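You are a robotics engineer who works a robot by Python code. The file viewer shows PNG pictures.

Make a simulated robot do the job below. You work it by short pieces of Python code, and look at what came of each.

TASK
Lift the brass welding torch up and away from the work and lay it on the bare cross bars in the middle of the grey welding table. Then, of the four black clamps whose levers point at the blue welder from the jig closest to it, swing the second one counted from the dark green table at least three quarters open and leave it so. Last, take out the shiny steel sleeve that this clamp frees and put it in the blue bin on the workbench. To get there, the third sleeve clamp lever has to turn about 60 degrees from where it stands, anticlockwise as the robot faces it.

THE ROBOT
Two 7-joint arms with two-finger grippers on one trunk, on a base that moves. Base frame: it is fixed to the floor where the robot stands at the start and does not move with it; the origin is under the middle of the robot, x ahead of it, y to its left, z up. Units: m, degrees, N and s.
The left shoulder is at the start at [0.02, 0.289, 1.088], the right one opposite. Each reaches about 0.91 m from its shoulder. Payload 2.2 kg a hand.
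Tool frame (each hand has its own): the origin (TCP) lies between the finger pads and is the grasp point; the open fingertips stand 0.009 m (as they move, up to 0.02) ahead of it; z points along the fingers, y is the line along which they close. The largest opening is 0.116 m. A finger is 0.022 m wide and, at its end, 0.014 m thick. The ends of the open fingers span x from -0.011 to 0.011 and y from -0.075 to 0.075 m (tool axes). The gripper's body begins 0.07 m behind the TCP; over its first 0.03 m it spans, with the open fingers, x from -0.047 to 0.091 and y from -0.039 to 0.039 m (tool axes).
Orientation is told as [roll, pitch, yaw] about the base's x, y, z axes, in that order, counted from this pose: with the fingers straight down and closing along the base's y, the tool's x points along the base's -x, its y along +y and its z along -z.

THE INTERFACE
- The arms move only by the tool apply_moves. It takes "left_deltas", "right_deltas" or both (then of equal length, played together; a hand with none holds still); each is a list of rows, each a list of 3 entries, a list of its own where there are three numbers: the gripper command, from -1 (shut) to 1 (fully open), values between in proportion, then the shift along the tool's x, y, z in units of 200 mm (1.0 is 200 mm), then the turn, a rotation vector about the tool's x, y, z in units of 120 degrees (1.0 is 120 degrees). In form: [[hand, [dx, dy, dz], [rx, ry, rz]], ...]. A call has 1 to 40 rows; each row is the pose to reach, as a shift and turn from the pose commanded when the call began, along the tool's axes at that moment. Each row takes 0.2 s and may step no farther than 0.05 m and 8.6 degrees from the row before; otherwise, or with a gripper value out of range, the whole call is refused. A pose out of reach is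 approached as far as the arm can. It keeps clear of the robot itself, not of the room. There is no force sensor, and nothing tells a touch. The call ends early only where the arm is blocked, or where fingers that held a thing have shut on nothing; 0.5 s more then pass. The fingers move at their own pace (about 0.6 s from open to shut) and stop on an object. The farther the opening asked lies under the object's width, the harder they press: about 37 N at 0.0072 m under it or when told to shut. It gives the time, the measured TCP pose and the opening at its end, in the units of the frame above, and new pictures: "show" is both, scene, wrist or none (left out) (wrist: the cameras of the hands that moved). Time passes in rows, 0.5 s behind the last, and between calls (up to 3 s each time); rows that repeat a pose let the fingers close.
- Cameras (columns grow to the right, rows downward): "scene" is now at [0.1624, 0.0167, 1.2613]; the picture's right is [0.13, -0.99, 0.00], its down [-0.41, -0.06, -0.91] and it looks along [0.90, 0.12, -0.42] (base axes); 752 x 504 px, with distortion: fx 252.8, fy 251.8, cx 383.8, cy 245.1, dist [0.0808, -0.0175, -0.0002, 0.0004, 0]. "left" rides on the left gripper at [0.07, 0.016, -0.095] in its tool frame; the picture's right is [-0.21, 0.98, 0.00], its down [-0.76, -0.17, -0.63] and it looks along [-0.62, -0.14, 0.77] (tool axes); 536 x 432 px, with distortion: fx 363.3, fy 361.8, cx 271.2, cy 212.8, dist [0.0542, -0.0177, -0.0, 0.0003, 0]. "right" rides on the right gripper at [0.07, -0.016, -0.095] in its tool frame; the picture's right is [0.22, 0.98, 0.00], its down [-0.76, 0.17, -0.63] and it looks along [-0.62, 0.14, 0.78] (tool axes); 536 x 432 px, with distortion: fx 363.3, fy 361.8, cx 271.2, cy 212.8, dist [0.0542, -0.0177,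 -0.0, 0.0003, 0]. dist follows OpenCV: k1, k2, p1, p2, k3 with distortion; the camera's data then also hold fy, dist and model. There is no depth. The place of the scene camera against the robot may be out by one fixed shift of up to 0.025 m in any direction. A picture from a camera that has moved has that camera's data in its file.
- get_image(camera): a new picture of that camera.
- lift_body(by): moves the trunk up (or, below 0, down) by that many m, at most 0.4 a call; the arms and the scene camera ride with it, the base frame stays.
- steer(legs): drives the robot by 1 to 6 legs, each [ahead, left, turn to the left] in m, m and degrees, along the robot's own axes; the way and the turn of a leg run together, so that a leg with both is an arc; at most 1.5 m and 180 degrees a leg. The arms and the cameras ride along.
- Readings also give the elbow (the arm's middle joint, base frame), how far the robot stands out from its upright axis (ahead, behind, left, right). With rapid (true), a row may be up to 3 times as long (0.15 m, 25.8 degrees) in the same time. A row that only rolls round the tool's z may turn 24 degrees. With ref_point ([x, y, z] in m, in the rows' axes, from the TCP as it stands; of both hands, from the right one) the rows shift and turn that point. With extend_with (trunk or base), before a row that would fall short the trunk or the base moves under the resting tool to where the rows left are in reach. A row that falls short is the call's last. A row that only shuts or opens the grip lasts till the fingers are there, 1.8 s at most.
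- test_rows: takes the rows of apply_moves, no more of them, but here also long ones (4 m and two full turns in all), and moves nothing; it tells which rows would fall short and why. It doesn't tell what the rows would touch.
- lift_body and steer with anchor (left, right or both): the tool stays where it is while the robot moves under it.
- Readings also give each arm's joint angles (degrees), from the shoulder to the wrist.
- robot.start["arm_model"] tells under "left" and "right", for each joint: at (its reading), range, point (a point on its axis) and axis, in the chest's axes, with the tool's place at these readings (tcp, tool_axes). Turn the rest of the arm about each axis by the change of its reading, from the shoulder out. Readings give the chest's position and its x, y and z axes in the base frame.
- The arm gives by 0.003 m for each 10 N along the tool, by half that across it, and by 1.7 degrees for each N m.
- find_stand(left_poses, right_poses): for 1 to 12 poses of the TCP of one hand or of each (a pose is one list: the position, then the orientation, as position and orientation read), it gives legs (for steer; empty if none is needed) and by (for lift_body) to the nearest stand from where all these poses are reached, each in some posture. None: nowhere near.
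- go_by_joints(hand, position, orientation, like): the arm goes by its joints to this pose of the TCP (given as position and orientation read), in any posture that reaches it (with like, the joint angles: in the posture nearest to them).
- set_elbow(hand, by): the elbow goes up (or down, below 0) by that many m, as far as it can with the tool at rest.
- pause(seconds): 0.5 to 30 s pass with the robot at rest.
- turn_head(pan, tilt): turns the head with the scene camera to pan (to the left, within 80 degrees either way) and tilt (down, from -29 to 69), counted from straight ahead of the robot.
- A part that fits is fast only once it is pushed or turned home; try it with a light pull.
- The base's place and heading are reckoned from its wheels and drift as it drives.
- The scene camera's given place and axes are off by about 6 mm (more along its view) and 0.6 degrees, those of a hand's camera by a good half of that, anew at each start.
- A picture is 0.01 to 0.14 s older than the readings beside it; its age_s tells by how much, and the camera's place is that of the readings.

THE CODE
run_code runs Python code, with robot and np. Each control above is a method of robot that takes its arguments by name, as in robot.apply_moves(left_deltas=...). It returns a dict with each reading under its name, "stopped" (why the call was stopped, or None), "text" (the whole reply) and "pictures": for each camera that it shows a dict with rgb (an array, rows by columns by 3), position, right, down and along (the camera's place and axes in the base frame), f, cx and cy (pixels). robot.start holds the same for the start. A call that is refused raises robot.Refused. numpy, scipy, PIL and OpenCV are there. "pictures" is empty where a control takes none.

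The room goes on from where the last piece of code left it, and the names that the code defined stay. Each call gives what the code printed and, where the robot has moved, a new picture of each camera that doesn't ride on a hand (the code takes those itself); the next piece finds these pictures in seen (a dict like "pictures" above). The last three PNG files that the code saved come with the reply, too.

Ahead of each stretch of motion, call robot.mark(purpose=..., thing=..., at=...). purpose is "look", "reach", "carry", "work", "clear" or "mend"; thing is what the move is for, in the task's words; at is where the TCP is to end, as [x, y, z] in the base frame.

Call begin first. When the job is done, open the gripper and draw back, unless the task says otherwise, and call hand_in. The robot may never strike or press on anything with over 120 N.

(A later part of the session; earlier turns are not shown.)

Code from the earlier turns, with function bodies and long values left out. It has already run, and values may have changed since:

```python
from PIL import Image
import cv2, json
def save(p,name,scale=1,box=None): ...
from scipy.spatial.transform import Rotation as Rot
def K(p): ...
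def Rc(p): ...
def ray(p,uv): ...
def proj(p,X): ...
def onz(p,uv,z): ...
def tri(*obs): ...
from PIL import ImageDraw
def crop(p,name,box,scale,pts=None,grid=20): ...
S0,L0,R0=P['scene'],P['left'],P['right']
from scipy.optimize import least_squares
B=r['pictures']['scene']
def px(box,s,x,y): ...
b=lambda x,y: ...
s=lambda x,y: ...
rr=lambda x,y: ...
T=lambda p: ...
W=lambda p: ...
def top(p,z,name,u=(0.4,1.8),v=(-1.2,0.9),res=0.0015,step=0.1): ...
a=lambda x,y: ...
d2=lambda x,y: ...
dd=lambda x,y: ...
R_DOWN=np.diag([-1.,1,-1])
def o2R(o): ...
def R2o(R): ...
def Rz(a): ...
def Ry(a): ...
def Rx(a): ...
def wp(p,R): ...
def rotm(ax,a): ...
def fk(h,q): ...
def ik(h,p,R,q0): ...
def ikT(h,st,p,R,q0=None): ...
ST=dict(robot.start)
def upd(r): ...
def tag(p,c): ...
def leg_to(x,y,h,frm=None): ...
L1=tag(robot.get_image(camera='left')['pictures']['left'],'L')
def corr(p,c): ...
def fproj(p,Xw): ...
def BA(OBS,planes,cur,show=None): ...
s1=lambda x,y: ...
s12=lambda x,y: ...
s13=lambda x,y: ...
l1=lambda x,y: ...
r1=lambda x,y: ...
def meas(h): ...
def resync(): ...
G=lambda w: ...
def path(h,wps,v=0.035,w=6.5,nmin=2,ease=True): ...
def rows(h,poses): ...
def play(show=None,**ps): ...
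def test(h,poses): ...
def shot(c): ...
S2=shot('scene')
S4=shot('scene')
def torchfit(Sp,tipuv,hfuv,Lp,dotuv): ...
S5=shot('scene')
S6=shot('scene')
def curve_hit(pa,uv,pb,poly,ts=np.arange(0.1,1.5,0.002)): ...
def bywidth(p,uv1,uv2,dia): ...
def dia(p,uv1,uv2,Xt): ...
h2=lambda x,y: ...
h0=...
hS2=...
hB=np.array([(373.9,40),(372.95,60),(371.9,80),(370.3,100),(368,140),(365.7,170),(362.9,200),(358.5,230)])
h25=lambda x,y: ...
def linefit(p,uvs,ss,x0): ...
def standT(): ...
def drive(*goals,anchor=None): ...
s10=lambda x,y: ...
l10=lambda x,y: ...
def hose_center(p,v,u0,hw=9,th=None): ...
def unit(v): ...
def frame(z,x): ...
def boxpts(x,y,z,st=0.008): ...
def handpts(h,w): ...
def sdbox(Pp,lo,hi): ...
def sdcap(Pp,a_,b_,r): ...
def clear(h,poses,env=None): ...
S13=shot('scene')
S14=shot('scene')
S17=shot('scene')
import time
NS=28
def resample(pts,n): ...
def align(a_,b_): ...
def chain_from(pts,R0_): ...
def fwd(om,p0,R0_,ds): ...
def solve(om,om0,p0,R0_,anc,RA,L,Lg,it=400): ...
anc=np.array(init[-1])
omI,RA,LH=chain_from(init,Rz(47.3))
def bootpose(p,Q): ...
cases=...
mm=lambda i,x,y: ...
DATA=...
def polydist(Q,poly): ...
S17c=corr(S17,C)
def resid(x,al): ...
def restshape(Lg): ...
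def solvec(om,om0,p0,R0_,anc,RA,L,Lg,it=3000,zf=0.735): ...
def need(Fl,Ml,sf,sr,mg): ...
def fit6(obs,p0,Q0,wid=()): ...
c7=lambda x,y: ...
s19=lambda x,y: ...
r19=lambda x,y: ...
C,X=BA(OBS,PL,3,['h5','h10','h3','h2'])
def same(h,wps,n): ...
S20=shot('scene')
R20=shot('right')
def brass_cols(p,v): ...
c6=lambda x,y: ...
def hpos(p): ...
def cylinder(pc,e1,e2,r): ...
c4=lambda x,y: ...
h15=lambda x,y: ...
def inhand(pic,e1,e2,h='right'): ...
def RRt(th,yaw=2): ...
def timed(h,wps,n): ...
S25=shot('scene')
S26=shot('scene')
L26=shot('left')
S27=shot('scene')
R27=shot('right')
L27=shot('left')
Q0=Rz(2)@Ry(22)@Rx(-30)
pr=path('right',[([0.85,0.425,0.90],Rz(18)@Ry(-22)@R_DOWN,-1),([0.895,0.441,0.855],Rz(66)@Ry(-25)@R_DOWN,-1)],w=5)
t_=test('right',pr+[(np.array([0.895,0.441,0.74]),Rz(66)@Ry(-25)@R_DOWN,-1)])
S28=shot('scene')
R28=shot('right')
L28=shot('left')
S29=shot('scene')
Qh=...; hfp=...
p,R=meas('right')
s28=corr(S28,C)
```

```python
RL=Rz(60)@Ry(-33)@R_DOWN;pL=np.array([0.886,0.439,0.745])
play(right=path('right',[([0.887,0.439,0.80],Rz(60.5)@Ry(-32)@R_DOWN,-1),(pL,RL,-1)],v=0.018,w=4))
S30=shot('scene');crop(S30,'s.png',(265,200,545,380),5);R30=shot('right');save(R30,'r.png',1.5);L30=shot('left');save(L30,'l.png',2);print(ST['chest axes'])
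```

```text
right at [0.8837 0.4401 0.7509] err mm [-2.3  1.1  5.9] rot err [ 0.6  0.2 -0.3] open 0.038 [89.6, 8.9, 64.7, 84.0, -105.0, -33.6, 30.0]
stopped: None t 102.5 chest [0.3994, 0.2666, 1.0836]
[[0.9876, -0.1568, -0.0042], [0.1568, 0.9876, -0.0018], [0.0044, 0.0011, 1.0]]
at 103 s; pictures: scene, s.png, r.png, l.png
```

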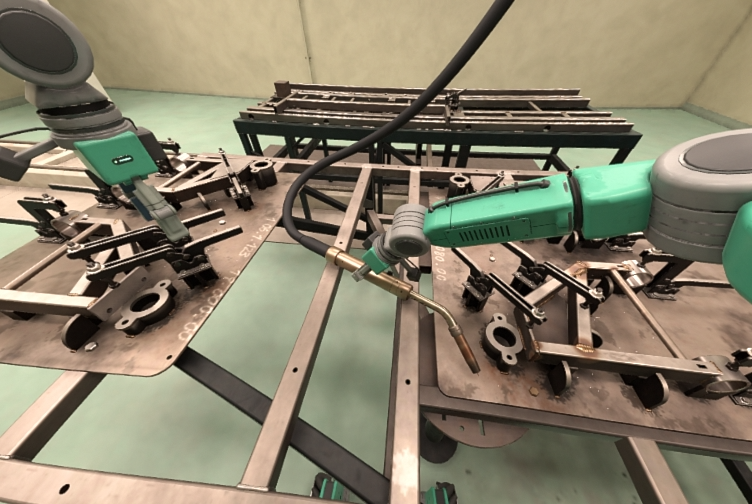

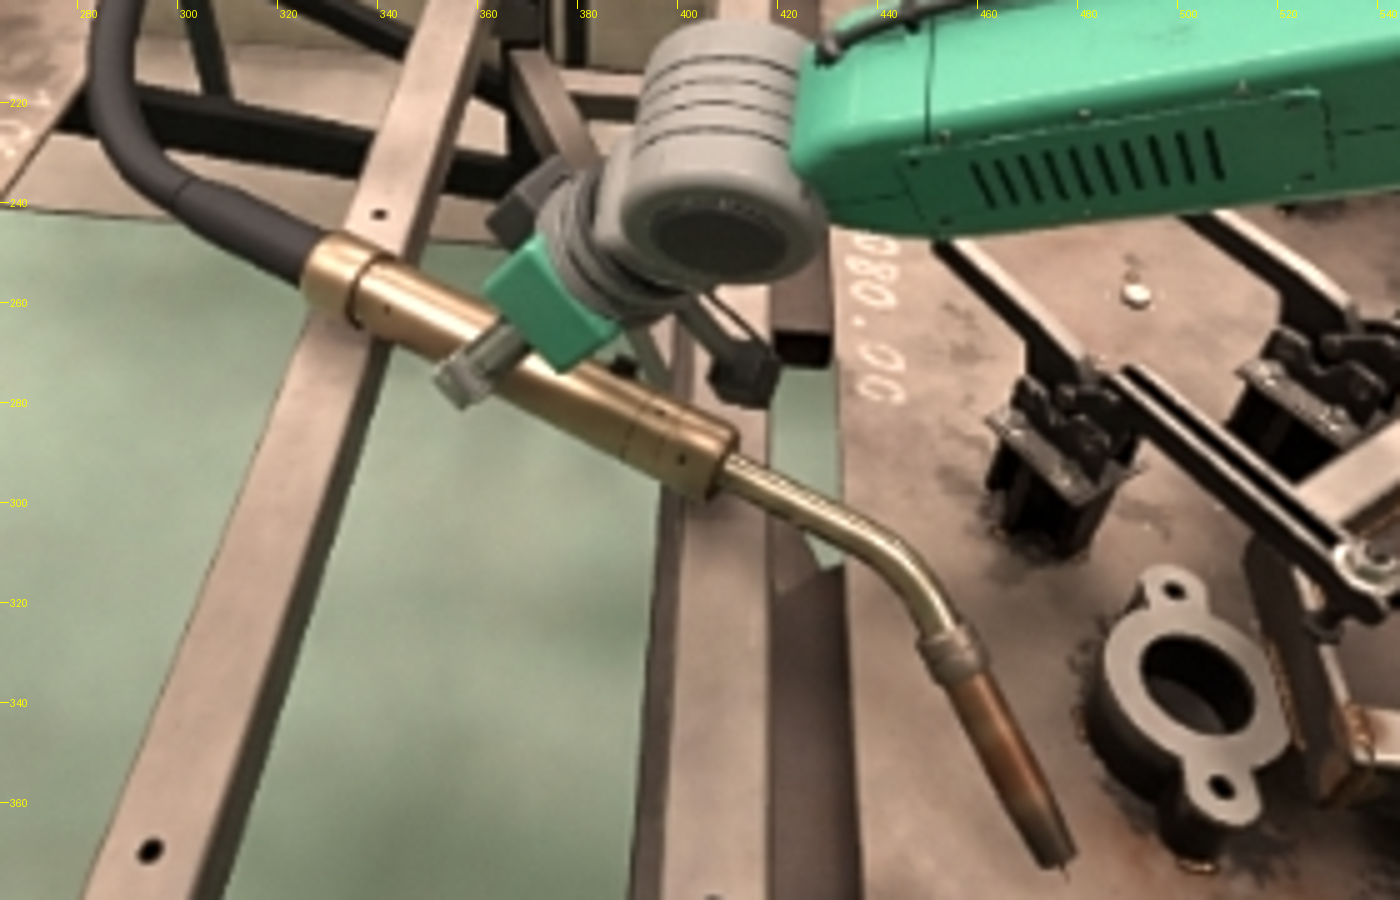

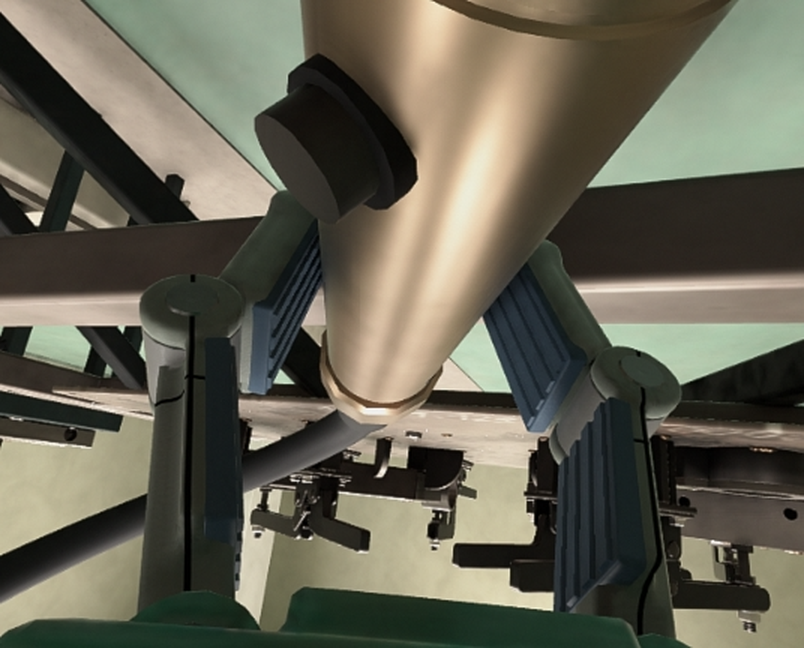

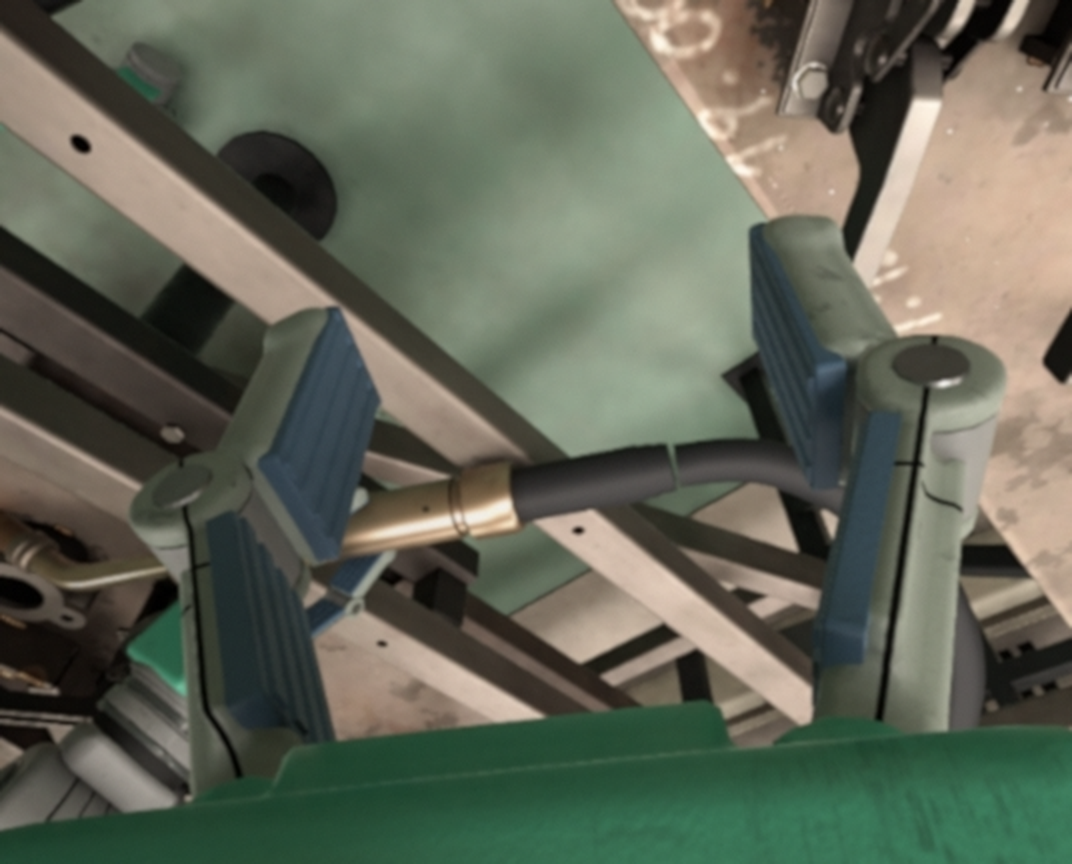

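```python
pL2=pL+[0,0,0.003]
robot.mark(purpose="clear", thing="brass welding torch", at=W(pL2).tolist())
play(right=[(pL2,RL,G(0.038)),(pL2,RL,G(0.045))])
S31=shot('scene');crop(S31,'s.png',(265,200,545,380),5);R31=shot('right');save(R31,'r.png',1.5);L31=shot('left');save(L31,'l.png',2);print(ST['chest axes'])
```

```text
right at [0.8833 0.4403 0.7495] err mm [-2.7  1.3  1.5] rot err [-0.1 -0.  -1.1] open 0.0468 [89.9, 8.5, 64.3, 84.3, -106.6, -34.3, 32.4]
stopped: None t 104.7 chest [0.3996, 0.267, 1.0835]
[[0.9876, -0.1569, -0.0045], [0.1569, 0.9876, -0.0022], [0.0047, 0.0015, 1.0]]
at 105 s; pictures: scene, s.png, r.png, l.png
```

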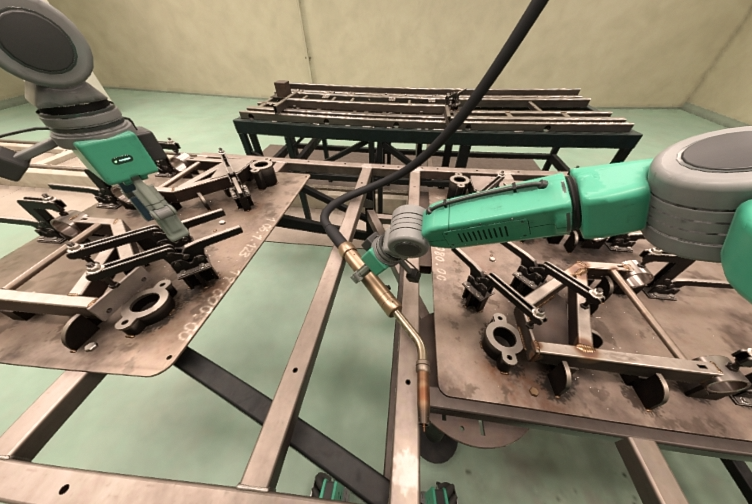

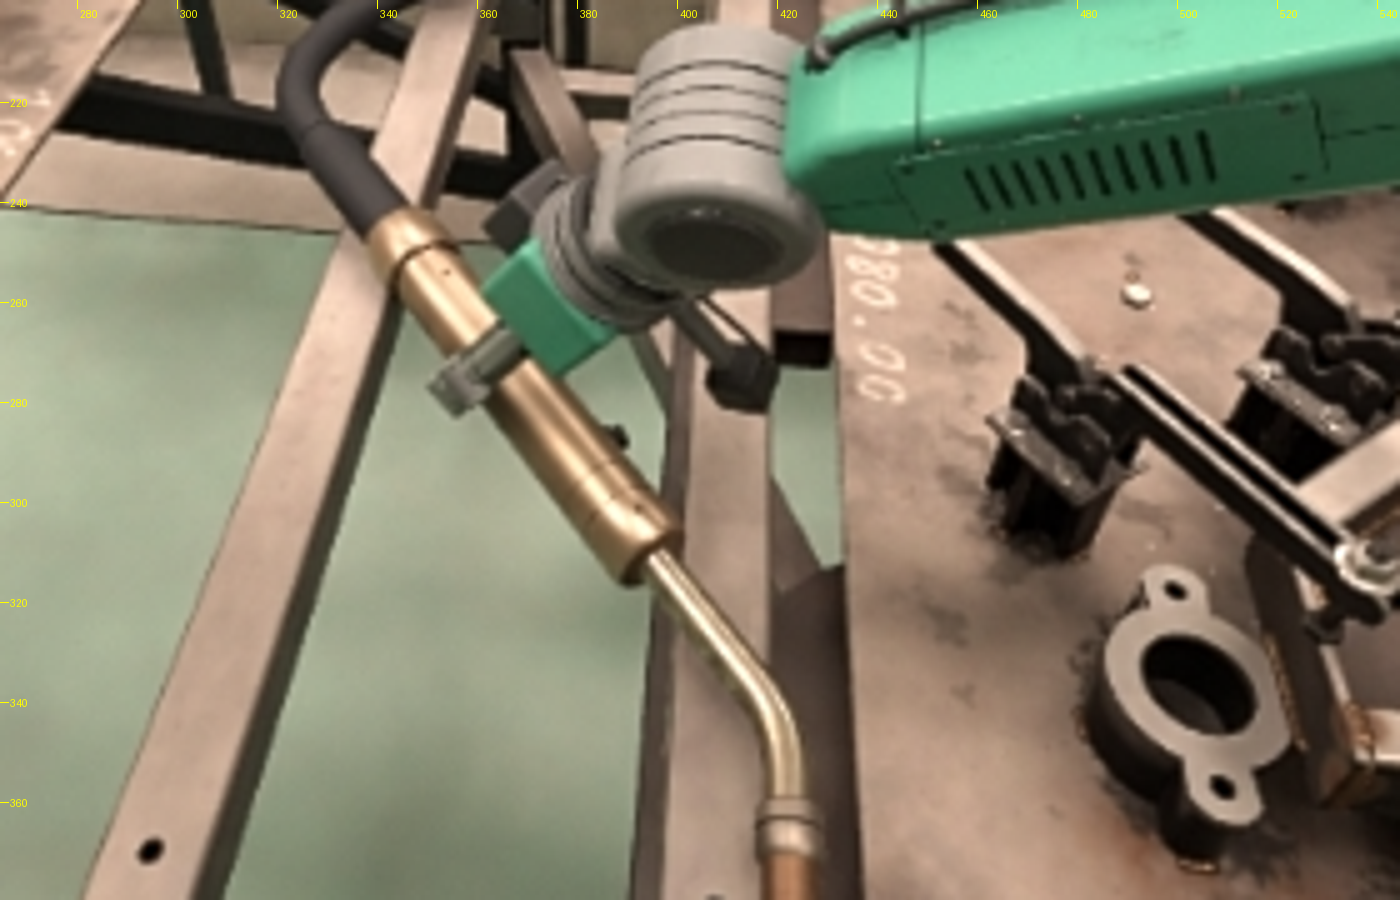

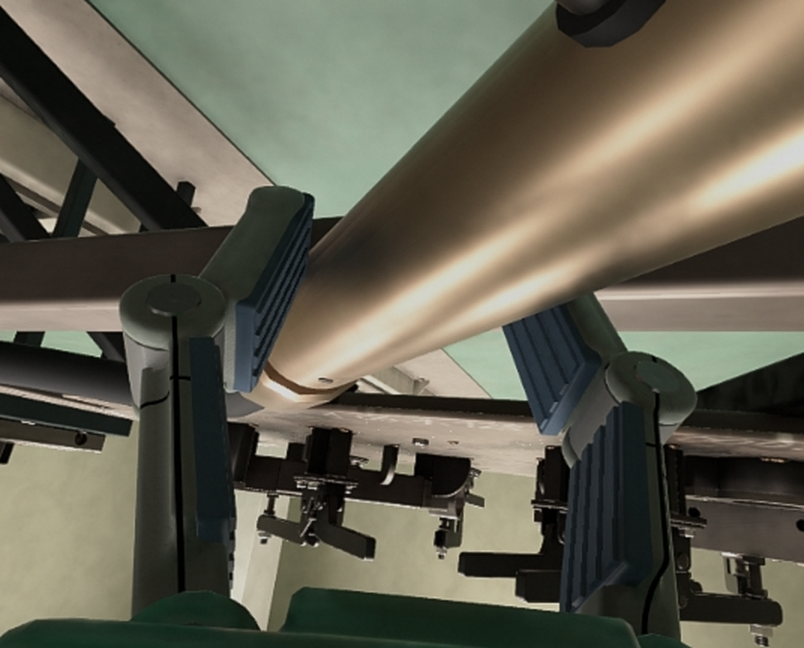

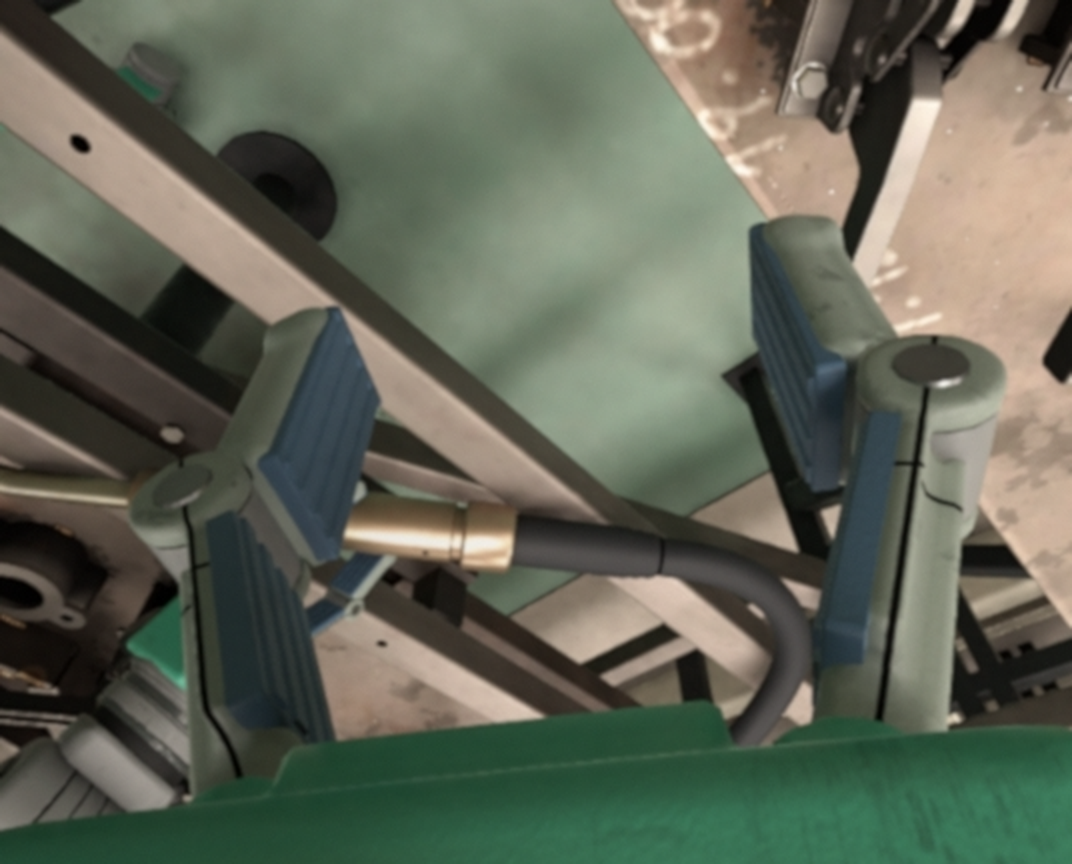

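```python
robot.mark(purpose="mend", thing="brass welding torch", at=W(pL2).tolist())
S32=shot('scene');L32=shot('left');crop(S32,'s0.png',(265,150,545,450),4)
play(right=[(pL2,RL,-1)])
S33=shot('scene');R33=shot('right');L33=shot('left');save(R33,'r.png',1.5);save(L33,'l.png',2)
c5=lambda x,y:px((265,200),5,x,y)
f30=fit6([(S30,'hf',c5(722,466)),(S30,'bend',c5(885,553)),(S30,'nb',c5(951,648)),(S30,'tip',c5(1056,860)),(S30,'c1',c5(320,262)),(S30,'be',c5(182,203)),(L30,'be',h2(673,467)),(L30,'c1',h2(512,495)),(L30,'c0',h2(458,504)),(L30,'bend',h2(72,576))],np.array([.83,.33,.74]),Rz(66)@Rx(-42));print(Rot.from_matrix(f30[1]).as_euler('ZYX',degrees=True))
f31=fit6([(S31,'hf',c5(651,555)),(S31,'bend',c5(767,697)),(S31,'nb',c5(790,826)),(S31,'tip',(424.5,424)),(S31,'c1',c5(393,230)),(S31,'be',c5(318,143)),(L31,'be',h2(660,555)),(L31,'c1',h2(514,538)),(L31,'c0',h2(465,534))],np.array([.79,.36,.75]),Rz(40)@Rx(-20));print(Rot.from_matrix(f31[1]).as_euler('ZYX',degrees=True))
```

```text
right at [0.8835 0.4404 0.7495] err mm [-2.5  1.4  1.5] rot err [-0.2  0.  -1.7] open 0.0463 [90.0, 8.3, 64.2, 84.3, -106.9, -34.6, 33.4]
stopped: None t 106.6 chest [0.3996, 0.2671, 1.0835]
hf [0.824  0.3286 0.7425] axis [0.4373 0.8991 0.0183] lat [-0.6542  0.3321 -0.6795] tip [0.6952 0.1919 0.6873] res [ 0.5  1.   0.5  1.8 -1.2 -1.7  0.2  0.1 -0.   1.1 -0.3 -1.  -0.4 -0.8
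  0.2  0.4  0.6  0.9 -0.1  0.2 -0.1 -0.   0. ]
[ 64.0613  -1.0514 -42.8166]
hf [0.7793 0.359  0.7386] axis [0.767  0.6416 0.0098] lat [-0.5617  0.6788 -0.4729] tip [0.5981 0.2952 0.7007] res [-0.1 -0.1 -0.5  2.7 -0.7 -2.1 -0.1 -1.7  0.3  1.2 -0.2 -0.6  0.2 -0.2
  0.   0.4 -1.9 -0.3 -0.2 -0.  -0.2]
[ 39.9106  -0.5635 -28.2234]
at 107 s; pictures: scene, s0.png, r.png, l.png
```

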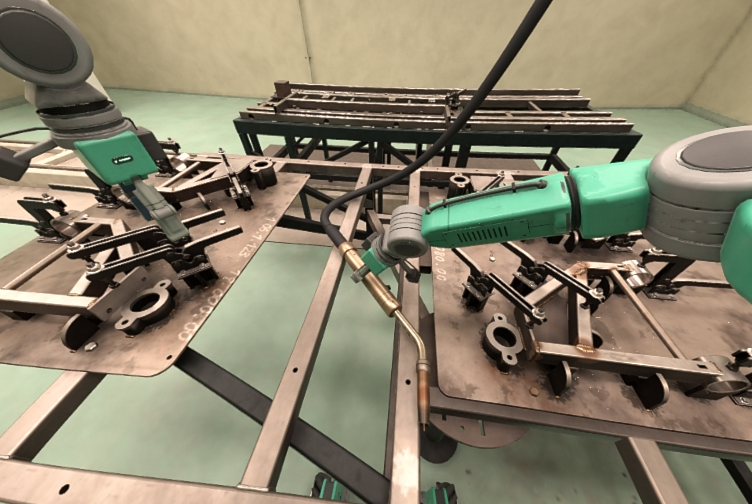

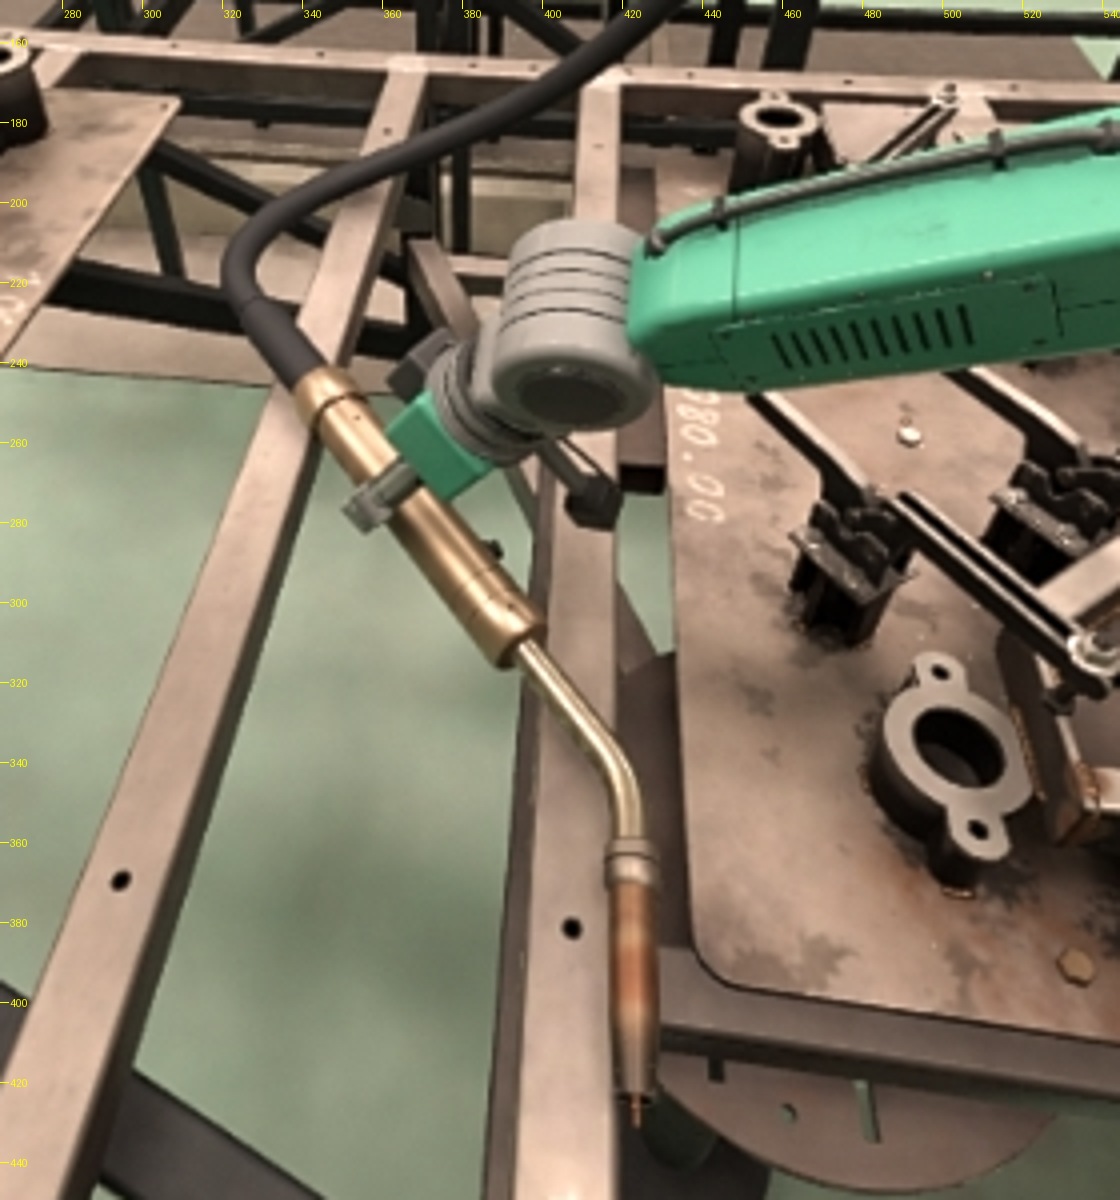

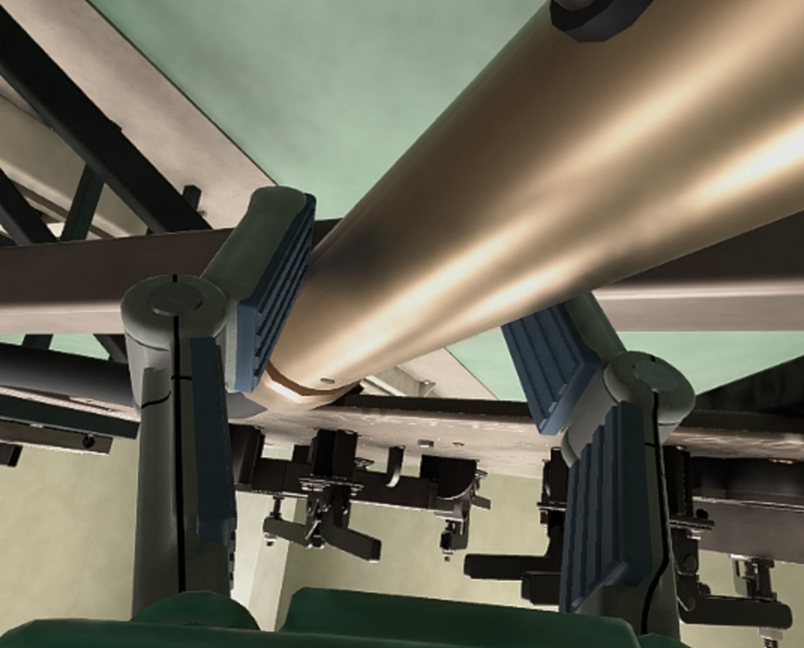

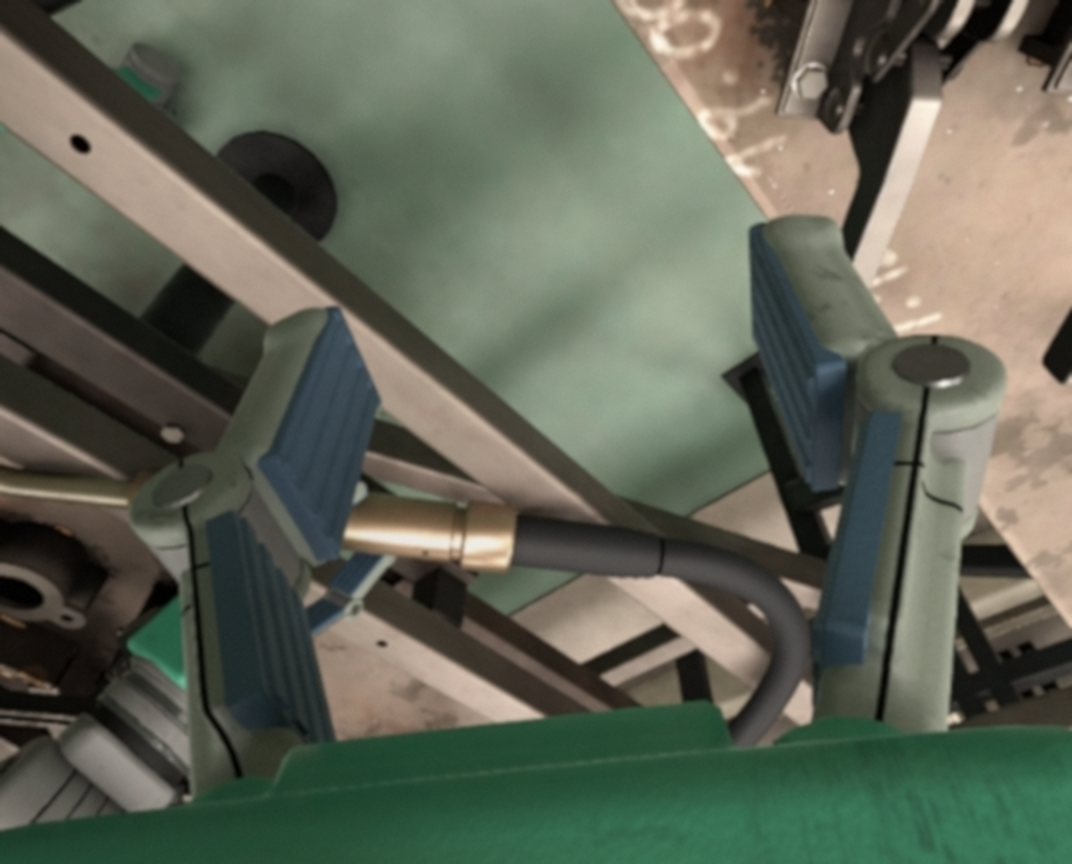

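```python
f26=(np.array([0.716,0.4048,0.9414]),Rot.from_euler('ZYX',[10.5,31.3,-42],degrees=True).as_matrix())
f28=(np.array([0.8578,0.3235,0.8753]),Rot.from_euler('ZYX',[72.7,13.8,-42.3],degrees=True).as_matrix())
bp=lambda f:(f[0]+f[1]@[.338,0,0],f[1])
H2=lambda *q:np.array([h2(*x) for x in q])
c44=lambda x,y:px((265,150),4,x,y)
sh=np.array([0.002,-0.004,0])
CASES=[(p0+sh,Q) for _,(p0,Q) in cases]+[bp(f31),bp(f30),bp(f28),bp(f26)]
DATA=[[(S0,h0[2:]),(B,np.r_[hB,[(375.5,0)]]),(S2,np.array(hS2[2:])),(L1,DATA[0][3][1])],[(S4,DATA[1][0][1])],[(S5,DATA[2][0][1])],[(S6,DATA[3][0][1])],
[(S32,np.array([c44(*q) for q in[(238,262),(270,215),(350,175),(450,135),(550,85),(650,15)]]+[(468,110),(503,60),(541,2)])),(L32,H2((720,566),(775,600),(794,650),(780,700),(757,728)))],
[(S30,np.array([c5(130,160),c5(112,90),c5(116,15),(300,180),(340,155),(380,134),(420,104),(462,55),(500,2)])),(L30,H2((725,458),(785,466)))],
[(S28,H2((560,440),(557,400),(590,345),(650,302),(720,257),(790,200),(860,130),(915,58),(955,3))),(L28,H2((725,482),(785,474),(985,590),(1003,660),(1000,715)))],
[(S26,H2((795,410),(860,375),(965,322),(1278,8))),(L26,H2((540,627),(585,655),(603,700)))]]
DATA=[[(corr(p,C),q) for p,q in d_] for d_ in DATA]
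kn=np.array([0,1.5,3.5,6,10,17,28]);BS=np.array([np.interp(range(NS+1),kn,e) for e in np.eye(len(kn))]).T;BS[0]*=0.5
WARM=[omI.copy() for _ in CASES]
def unpack(x): return omI*x[6]+BS@x[7:].reshape(-1,3),x[2:5],RA@Rx(x[5]*57.3),x[1],x[0]
def resid(x,keep=False):
    om0,an,Ra,L,Lg=unpack(x);res=[fproj(S17c,W(an))[0]-(461.5,86),x[7:]/0.05];out=[]
    for i,(dat,(p0,Q)) in enumerate(zip(DATA,CASES)):
        om,q,F,M=solve(WARM[i],om0,p0,Q,an,Ra,L,Lg)
        if keep: WARM[i]=om
        rr_=[]
        for pc,pts in dat:
            c=(W(q)-pc['position'])@Rc(pc);ok=(c[:,2]>0.05)&(np.hypot(c[:,0],c[:,1])<1.9*c[:,2])
            rr_.append(polydist(pts,fproj(pc,W(q[ok])))*(0.45 if pc['cam']=='L' else 1))
        res+=rr_;out.append((np.sqrt(np.mean(np.concatenate(rr_)**2)),F,M,Q))
    resid.out=out
    return np.concatenate(res)
st=np.r_[.003,.005,.005,.005,.005,.1,.03,np.full(21,.01)]
def jac(x):
    resid(x,True);return np.array([(resid(x+e)-resid(x-e))/(2*e.sum()) for e in np.diag(st)]).T
FITS=[]
for al in (1,0.2):
    t0=time.time();x0=np.r_[0.2,LH,anc,0,al,np.zeros(21)];om=omI
    for i,(p0,Q) in enumerate(CASES): om=WARM[i]=solve(om,omI*al,p0,Q,anc,RA,LH,.2)[0]
    s_=least_squares(resid,x0,jac=jac,max_nfev=14,x_scale=st*5);FITS.append((s_.x,[w.copy() for w in WARM]));resid(s_.x)
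    print(time.time()-t0,s_.x[:7],np.sqrt(np.mean(s_.fun**2)));print((unpack(s_.x)[0][:8]/s_.x[1]*NS).round(1).tolist())
    for e,F,M,Q in resid.out: print(round(e,1),'F',F.round(0),'M about grip',(M+np.cross(Q[:,0]*.21,F)).round(1),'roll',round(M@Q[:,0],1))
```

```text
13.323902606964111 [ 0.4553  1.7243  1.1244 -0.0519  2.0237  0.3733  1.0832] 2.545892556516671
[[0.6, 2.1, -2.5], [0.8, 0.7, -7.9], [0.7, -2.7, -10.2], [1.1, -5.4, -9.3], [1.2, -6.1, -6.5], [1.2, -6.4, -4.4], [1.2, -7.3, -3.6], [1.4, -6.8, -2.1]]
1.5 F [-0. -5. 11.] M about grip [ 2.6 -2.4 -0.5] roll 0.0
1.9 F [ 0. -4.  7.] M about grip [ 2.3 -1.5 -0.3] roll 0.5
0.9 F [ -1. -11.  14.] M about grip [ 2.2 -3.6 -2.3] roll -0.1
1.6 F [ -2. -13.  19.] M about grip [ 3.  -4.8 -2.8] roll -0.7
4.6 F [ 3. -9. 10.] M about grip [ 3.3 -1.4 -1.6] roll 1.6
2.2 F [  4. -13.  14.] M about grip [ 5.  -0.5 -2.2] roll 1.7
2.1 F [  4. -14.  13.] M about grip [ 4.4 -0.2 -2.2] roll 1.6
4.0 F [ 3. -4.  2.] M about grip [ 2.7  0.  -0. ] roll 2.3
13.072422981262207 [ 0.4617  1.7178  1.1176 -0.0482  2.016  -0.4642  1.0577] 2.5483738055046317
[[0.5, 2.0, -2.4], [0.7, 0.7, -7.6], [0.7, -2.7, -10.0], [1.0, -5.4, -9.2], [1.2, -6.0, -6.6], [1.1, -6.3, -4.6], [1.1, -7.1, -3.9], [1.2, -6.6, -2.6]]
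1.5 F [-0. -5. 11.] M about grip [ 2.7 -2.4 -0.7] roll 0.1
1.8 F [ 0. -4.  7.] M about grip [ 2.3 -1.5 -0.5] roll 0.5
0.9 F [ -1. -11.  14.] M about grip [ 2.2 -3.6 -2.4] roll -0.0
1.7 F [ -2. -13.  19.] M about grip [ 3.  -4.8 -3. ] roll -0.6
4.6 F [ 2. -9. 10.] M about grip [ 3.3 -1.4 -1.8] roll 1.6
2.2 F [  4. -13.  14.] M about grip [ 5.  -0.5 -2.3] roll 1.7
2.1 F [  4. -14.  13.] M about grip [ 4.5 -0.2 -2.4] roll 1.6
4.1 F [ 3. -4.  2.] M about grip [ 2.6  0.  -0.2] roll 2.3
at 107 s; pictures: none, as the robot has not moved
```

```python
def run_upper(Lg,Lu,g,tan,tw,om_init=None):
    R0_=align(np.array([1.,0,0]),unit(tan))
    pts=[g,g+unit(tan)*.08,(g+anc)/2+[-0.25,0,-0.2],anc+[-0.1,-0.05,-0.35],anc-[0,0,.1],anc]
    om,Ra,_=chain_from(pts,R0_);Ra=align(unit(tan),np.array([0,0,1.]))@R0_@Rx(tw)
    return solve(om,om*0,np.array(g),R0_,anc,Ra,Lu,Lg,it=600)
ims=[Image.fromarray(p['rgb']) for p in (S17,S14,S25,S13)]
for Lg,colr in [(0.19,'red'),(0.25,'yellow'),(0.33,'cyan'),(0.5,'magenta')]:
    for im,p,g,tan in zip(ims,(S17,S14,S25,S13),([1.072,.45,1.307],[1.067,.447,.98],[1.087,.42,1.218],[1.2,.4325,.969]),([-.5,.1,.86],[-.3,0,.95],[-.7,-.1,.7],[-.15,-.08,.98])):
        om,q,F,M=run_upper(Lg,1.2,np.array(g),tan,0)
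        pc=corr(p,C);c=(W(q)-pc['position'])@Rc(pc);ok=(c[:,2]>0.05)&(np.hypot(c[:,0],c[:,1])<1.9*c[:,2])
        ImageDraw.Draw(im).line([tuple(x) for x in fproj(pc,W(q[ok]))],fill=colr)
o=Image.new('RGB',(1504,1008))
for i,im in enumerate(ims): o.paste(im,(752*(i%2),504*(i//2)))
o.save('m.png')
s17=corr(S17,C)
for a_,b_ in [((497,560),(529,560)),((594,458),(604,498)),((795,400),(806,446)),((935,362),(948,406)),((1002,340),(1041,338)),((950,290),(972,273)),((917,200),(937,198))]:
    print(bywidth(s17,h2(*a_),h2(*b_),.0275))
```

```text
[1.0067 0.4472 1.3877]
[0.8128 0.3242 1.4205]
[0.7504 0.1969 1.4398]
[0.7481 0.1115 1.4669]
[0.8317 0.0042 1.5518]
[ 0.9789 -0.0285  1.7172]
[ 1.0806 -0.0419  1.9301]
at 107 s; pictures: m.png
```

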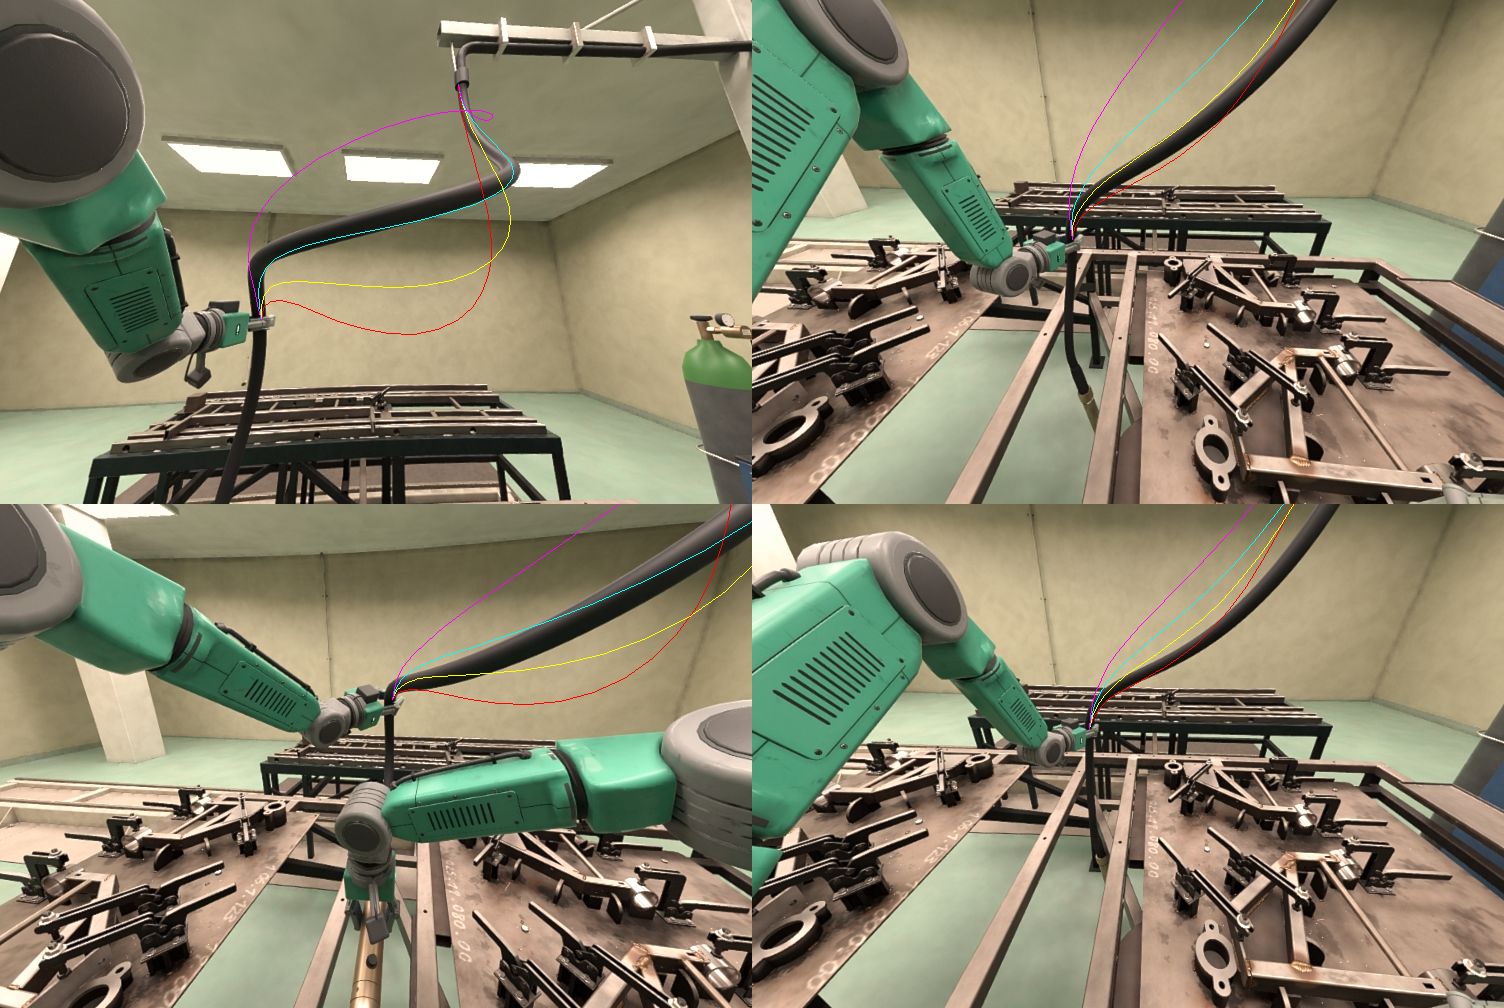

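```python
def solve2(om,om0,p0,R0_,anc,RA,L,Lg,kt=1.,it=500,floor=None):
    ds=L/NS;w=1/Lg**3;om=om.copy();step=min(0.5,10*Lg**3) if floor is None else 0.05
    Kd=np.tile([kt,1,1],NS+1)/ds;Ki=1/Kd
    for k in range(it):
        q,Rs=fwd(om,p0,R0_,ds);Rm=(Rs+np.r_[[R0_],Rs[:-1]])/2
        mid=(q[1:]+q[:-1])/2;fz=np.full(NS,-w*ds)
        if floor is not None: fz=fz+np.clip(floor(mid)-mid[:,2],0,None)*300
        cs=np.r_[np.cumsum((mid*fz[:,None])[::-1],0)[::-1],[np.zeros(3)]]-q*np.r_[np.cumsum(fz[::-1])[::-1],0][:,None]
        Mg=np.c_[cs[:,1],-cs[:,0],cs[:,0]*0];g=(om-om0).ravel()*Kd-np.einsum('nij,ni->nj',Rm,Mg).ravel()
        Rt=Rm.transpose(0,2,1);J=np.concatenate([np.cross(Rt,(q[-1]-q)[:,None,:]),Rt],2).reshape(-1,6).T
        e=np.r_[anc-q[-1],cv2.Rodrigues(RA@Rs[-1].T)[0].ravel()];JK=J*Ki;JJ=JK@J.T
        lam=np.linalg.solve(JJ,JK@g);d=-step*Ki*(g-J.T@lam)+JK.T@np.linalg.solve(JJ,e)*0.4
        n=np.abs(d).max();om+=d.reshape(-1,3)*min(1,0.05/n)
        if n<5e-6: break
    return om,q,lam[:3]+[0,0,fz.sum()],lam[3:]+np.cross(q[-1]-q[0],lam[:3])+Mg[0]
def hang(f,om0,L,Lg,kt,mg,sc):
    ds=L/NS;p,R=bp(f);Wt=mg;cm=mg*(f[0]+f[1]@[sc,.004,0]);q=[p]
    for i in range(9):
        M=np.cross(cm-Wt*p,[0,0,1.]);R=R@Rot.from_rotvec(om0[i]+R.T@M*ds/[kt,1,1]).as_matrix()
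        p2=p+R[:,0]*ds;Wt+=ds/Lg**3;cm=cm+ds/Lg**3*(p+p2)/2;p=p2;q.append(p)
    return np.array(q)
a22=unit([0.245,0.05,0.97]);l22=unit(np.array([.8,.55,0])-a22*(a22@[.8,.55,0]));f22=(np.array([0.971,0.451,0.988])-a22*.204,np.c_[a22,l22,np.cross(a22,l22)])
HD=[(corr(S20,C),H2((744,440),(754,380),(769,300),(778,200),(779,100),(774,10))),(corr(R20,C),H2((485,555),(447,618),(405,690),(386,760)))]
def pd2(Q,poly):
    a_=poly[:-1];d_=np.diff(poly,axis=0);t=np.clip(((Q[:,None]-a_)*d_).sum(2)/(d_*d_).sum(1),0,1);e=Q[:,None]-a_-t[...,None]*d_
    return e[np.arange(len(Q)),np.linalg.norm(e,axis=2).argmin(1)].ravel()
def cres(q,dat):
    out=[]
    for pc,pts in dat:
        c=(W(q)-pc['position'])@Rc(pc);ok=(c[:,2]>0.05)&(np.hypot(c[:,0],c[:,1])<1.9*c[:,2])
        out.append(pd2(pts,fproj(pc,W(q[ok])))*(1 if pc['cam']=='S' else .45))
    return np.concatenate(out)
NC=len(CASES)
# x: Lg,L,anc3,twist,alpha,logkt,logmg,sc,21 coefs,rolls
def unp(x): return omI*x[6]+BS@x[10:31].reshape(-1,3),x[2:5],RA@Rx(x[5]*57.3),x[1],x[0],np.exp(x[7])
def resid(x,keep=False):
    om0,an,Ra,L,Lg,kt=unp(x);res=[fproj(S17c,W(an))[0]-(461.5,86),x[10:31]/0.06,[(Lg-.3)/.008,x[7]/.5,(x[9]-.12)/.008,(an[0]-1.09)/.02],x[31:]/3];out=[]
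    for i,(dat,(p0,Q)) in enumerate(zip(DATA,CASES)):
        om,q,F,M=solve2(WARM[i],om0,p0,Q@Rx(x[31+i]),an,Ra,L,Lg,kt)
        if keep: WARM[i]=om
        e=cres(q,dat);res.append(e);out.append((np.sqrt(2*np.mean(e**2)),F,M,Q))
    q=hang((f22[0],f22[1]@Rx(x[31+NC]*3)),om0,L,Lg,kt,np.exp(x[8]),x[9]);e=cres(q,HD);eg=pd2(np.array([[0.96,.4225,1.535]]),q);res+=[e,eg/0.003];resid.h=(np.sqrt(2*np.mean(e**2)),eg)
    resid.out=out
    return np.concatenate(res)
st=np.r_[.003,.004,.004,.004,.004,.05,.02,.05,.03,.002,np.full(21,.008),np.full(NC+1,1.)]
def jac(x):
    r0=resid(x,True);return np.array([(resid(x+e)-r0)/e.sum() for e in np.diag(st)]).T
FITS=[]
for al,tw in ((1,0),(0.6,-1.5),(0.8,1.5)):
    t0=time.time();x0=np.r_[0.3,LH+.04,anc,tw,al,0,np.log(130),.12,np.zeros(21+NC+1)];om=omI
    for i,(p0,Q) in enumerate(CASES): om=WARM[i]=solve2(om,*((unp(x0)[0],p0,Q)+unp(x0)[1:]))[0]
    s_=least_squares(resid,x0,jac=jac,max_nfev=22,x_scale=st*5);resid(s_.x,True);FITS.append((s_.x,[w.copy() for w in WARM]))
    print(round(time.time()-t0),s_.x[:7],'kt,mg',np.exp(s_.x[7:9]),s_.x[9],'cost',s_.cost,resid.h,s_.x[31:].round());print((unp(s_.x)[0][:8]/s_.x[1]*NS).round(1).tolist())
    for e,F,M,Q in resid.out: print(round(e,1),'F',F.round(0),'M about grip',(M+np.cross(Q[:,0]*.21,F)).round(1),'roll',round(M@Q[:,0],1))
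```

```text
13 [ 0.2986  1.7316  1.167  -0.0428  2.0862  0.2386  1.0564] kt,mg [  7.3324 141.7353] 0.17022973286594953 cost 1676.0976473628816 (np.float64(13.091161773080845), array([-0.0423,  0.0191,  0.0187])) [-4.  4.  7. -0. 22. -1. -2. 18. -4.]
[[0.1, -1.8, -4.2], [2.4, -3.2, -10.6], [2.4, -2.9, -12.3], [0.3, -2.0, -11.0], [-0.6, -0.6, -7.3], [-0.3, -0.1, -4.0], [0.0, -0.3, -1.8], [0.0, -0.2, -1.2]]
1.4 F [ -1.   3. -13.] M about grip [-6.   2.8  2. ] roll -2.0
4.1 F [ -1.   4. -20.] M about grip [-5.4  4.3  3.1] roll -1.3
3.3 F [-2. -6. -2.] M about grip [-5.   0.4  0.2] roll -3.8
3.1 F [-2. -9.  5.] M about grip [-4.7 -1.2 -1.4] roll -4.4
1.8 F [ 1. -7. -1.] M about grip [-4.5  0.5 -0.8] roll -3.1
2.3 F [  3. -10.  -5.] M about grip [-2.8  2.1 -2.8] roll 0.6
4.4 F [  3. -10.  -9.] M about grip [-3.6  2.1 -2.6] roll 1.5
5.1 F [  3.   4. -25.] M about grip [-0.3  6.8  4. ] roll -1.3
12 [ 0.3468  1.6989  1.1013 -0.0399  2.0009 -0.6133  1.0094] kt,mg [  0.3124 108.5525] 0.1815499799325713 cost 270.70223862768756 (np.float64(0.7279548906902615), array([ 0.0042, -0.0029,  0.0032])) [-12.  -4.   6.   5.  21.   3.   5.  -5.  -2.]
[[0.0, -0.2, -3.6], [0.5, -1.6, -7.6], [1.0, -3.5, -9.0], [1.5, -5.4, -8.7], [1.7, -5.2, -6.5], [1.4, -4.4, -4.7], [1.2, -4.2, -4.1], [1.1, -3.8, -2.9]]
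1.2 F [-1. -0. -5.] M about grip [-0.8  2.2  0.4] roll 1.1
1.0 F [-1.  0. -6.] M about grip [-0.7  2.4  0.5] roll 1.1
0.7 F [-2. -7.  1.] M about grip [-0.1  0.4 -1.3] roll 0.4
1.4 F [-3. -8.  3.] M about grip [ 0.5 -0.3 -1.6] roll 0.2
2.1 F [-0. -6. -0.] M about grip [ 0.2  1.  -1. ] roll 0.8
1.4 F [ 1. -9.  0.] M about grip [ 0.4  1.1 -1.3] roll 1.2
1.9 F [  1. -10.   0.] M about grip [-0.1  0.8 -1.5] roll 1.1
2.5 F [  2.   0. -10.] M about grip [1.4 4.2 1.1] roll 1.3
17 [ 0.3405  1.7314  1.1282 -0.0533  2.0308  1.1267  1.1364] kt,mg [ 0.3513 86.7673] 0.13340795324013865 cost 219.60493291840783 (np.float64(0.832767712694543), array([ 0.0008, -0.0041,  0.0015])) [-13.  -4.   5.   4.  23.   3.   5.  -9.  -3.]
[[0.3, 0.1, -3.7], [0.9, -1.3, -7.8], [0.9, -3.1, -9.2], [0.8, -4.7, -8.6], [0.7, -4.4, -6.0], [0.5, -3.9, -4.0], [0.3, -4.1, -3.3], [0.2, -3.6, -2.0]]
1.1 F [-0.  2. -9.] M about grip [-1.6  2.9  1. ] roll 1.1
1.0 F [ -0.   2. -10.] M about grip [-1.2  2.9  1.1] roll 1.0
0.7 F [-2. -4. -3.] M about grip [-0.5  1.1 -0.5] roll 0.3
1.2 F [-2. -5. -1.] M about grip [-0.3  0.4 -0.8] roll 0.1
1.7 F [-0. -3. -4.] M about grip [-0.5  1.5 -0.2] roll 0.6
1.3 F [ 0. -6. -4.] M about grip [-0.6  1.5 -0.5] roll 1.0
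1.8 F [ 0. -7. -4.] M about grip [-0.9  1.1 -0.8] roll 0.9
2.2 F [  1.   3. -14.] M about grip [1.7 5.1 1.9] roll 1.3
at 107 s; pictures: none, as the robot has not moved
```

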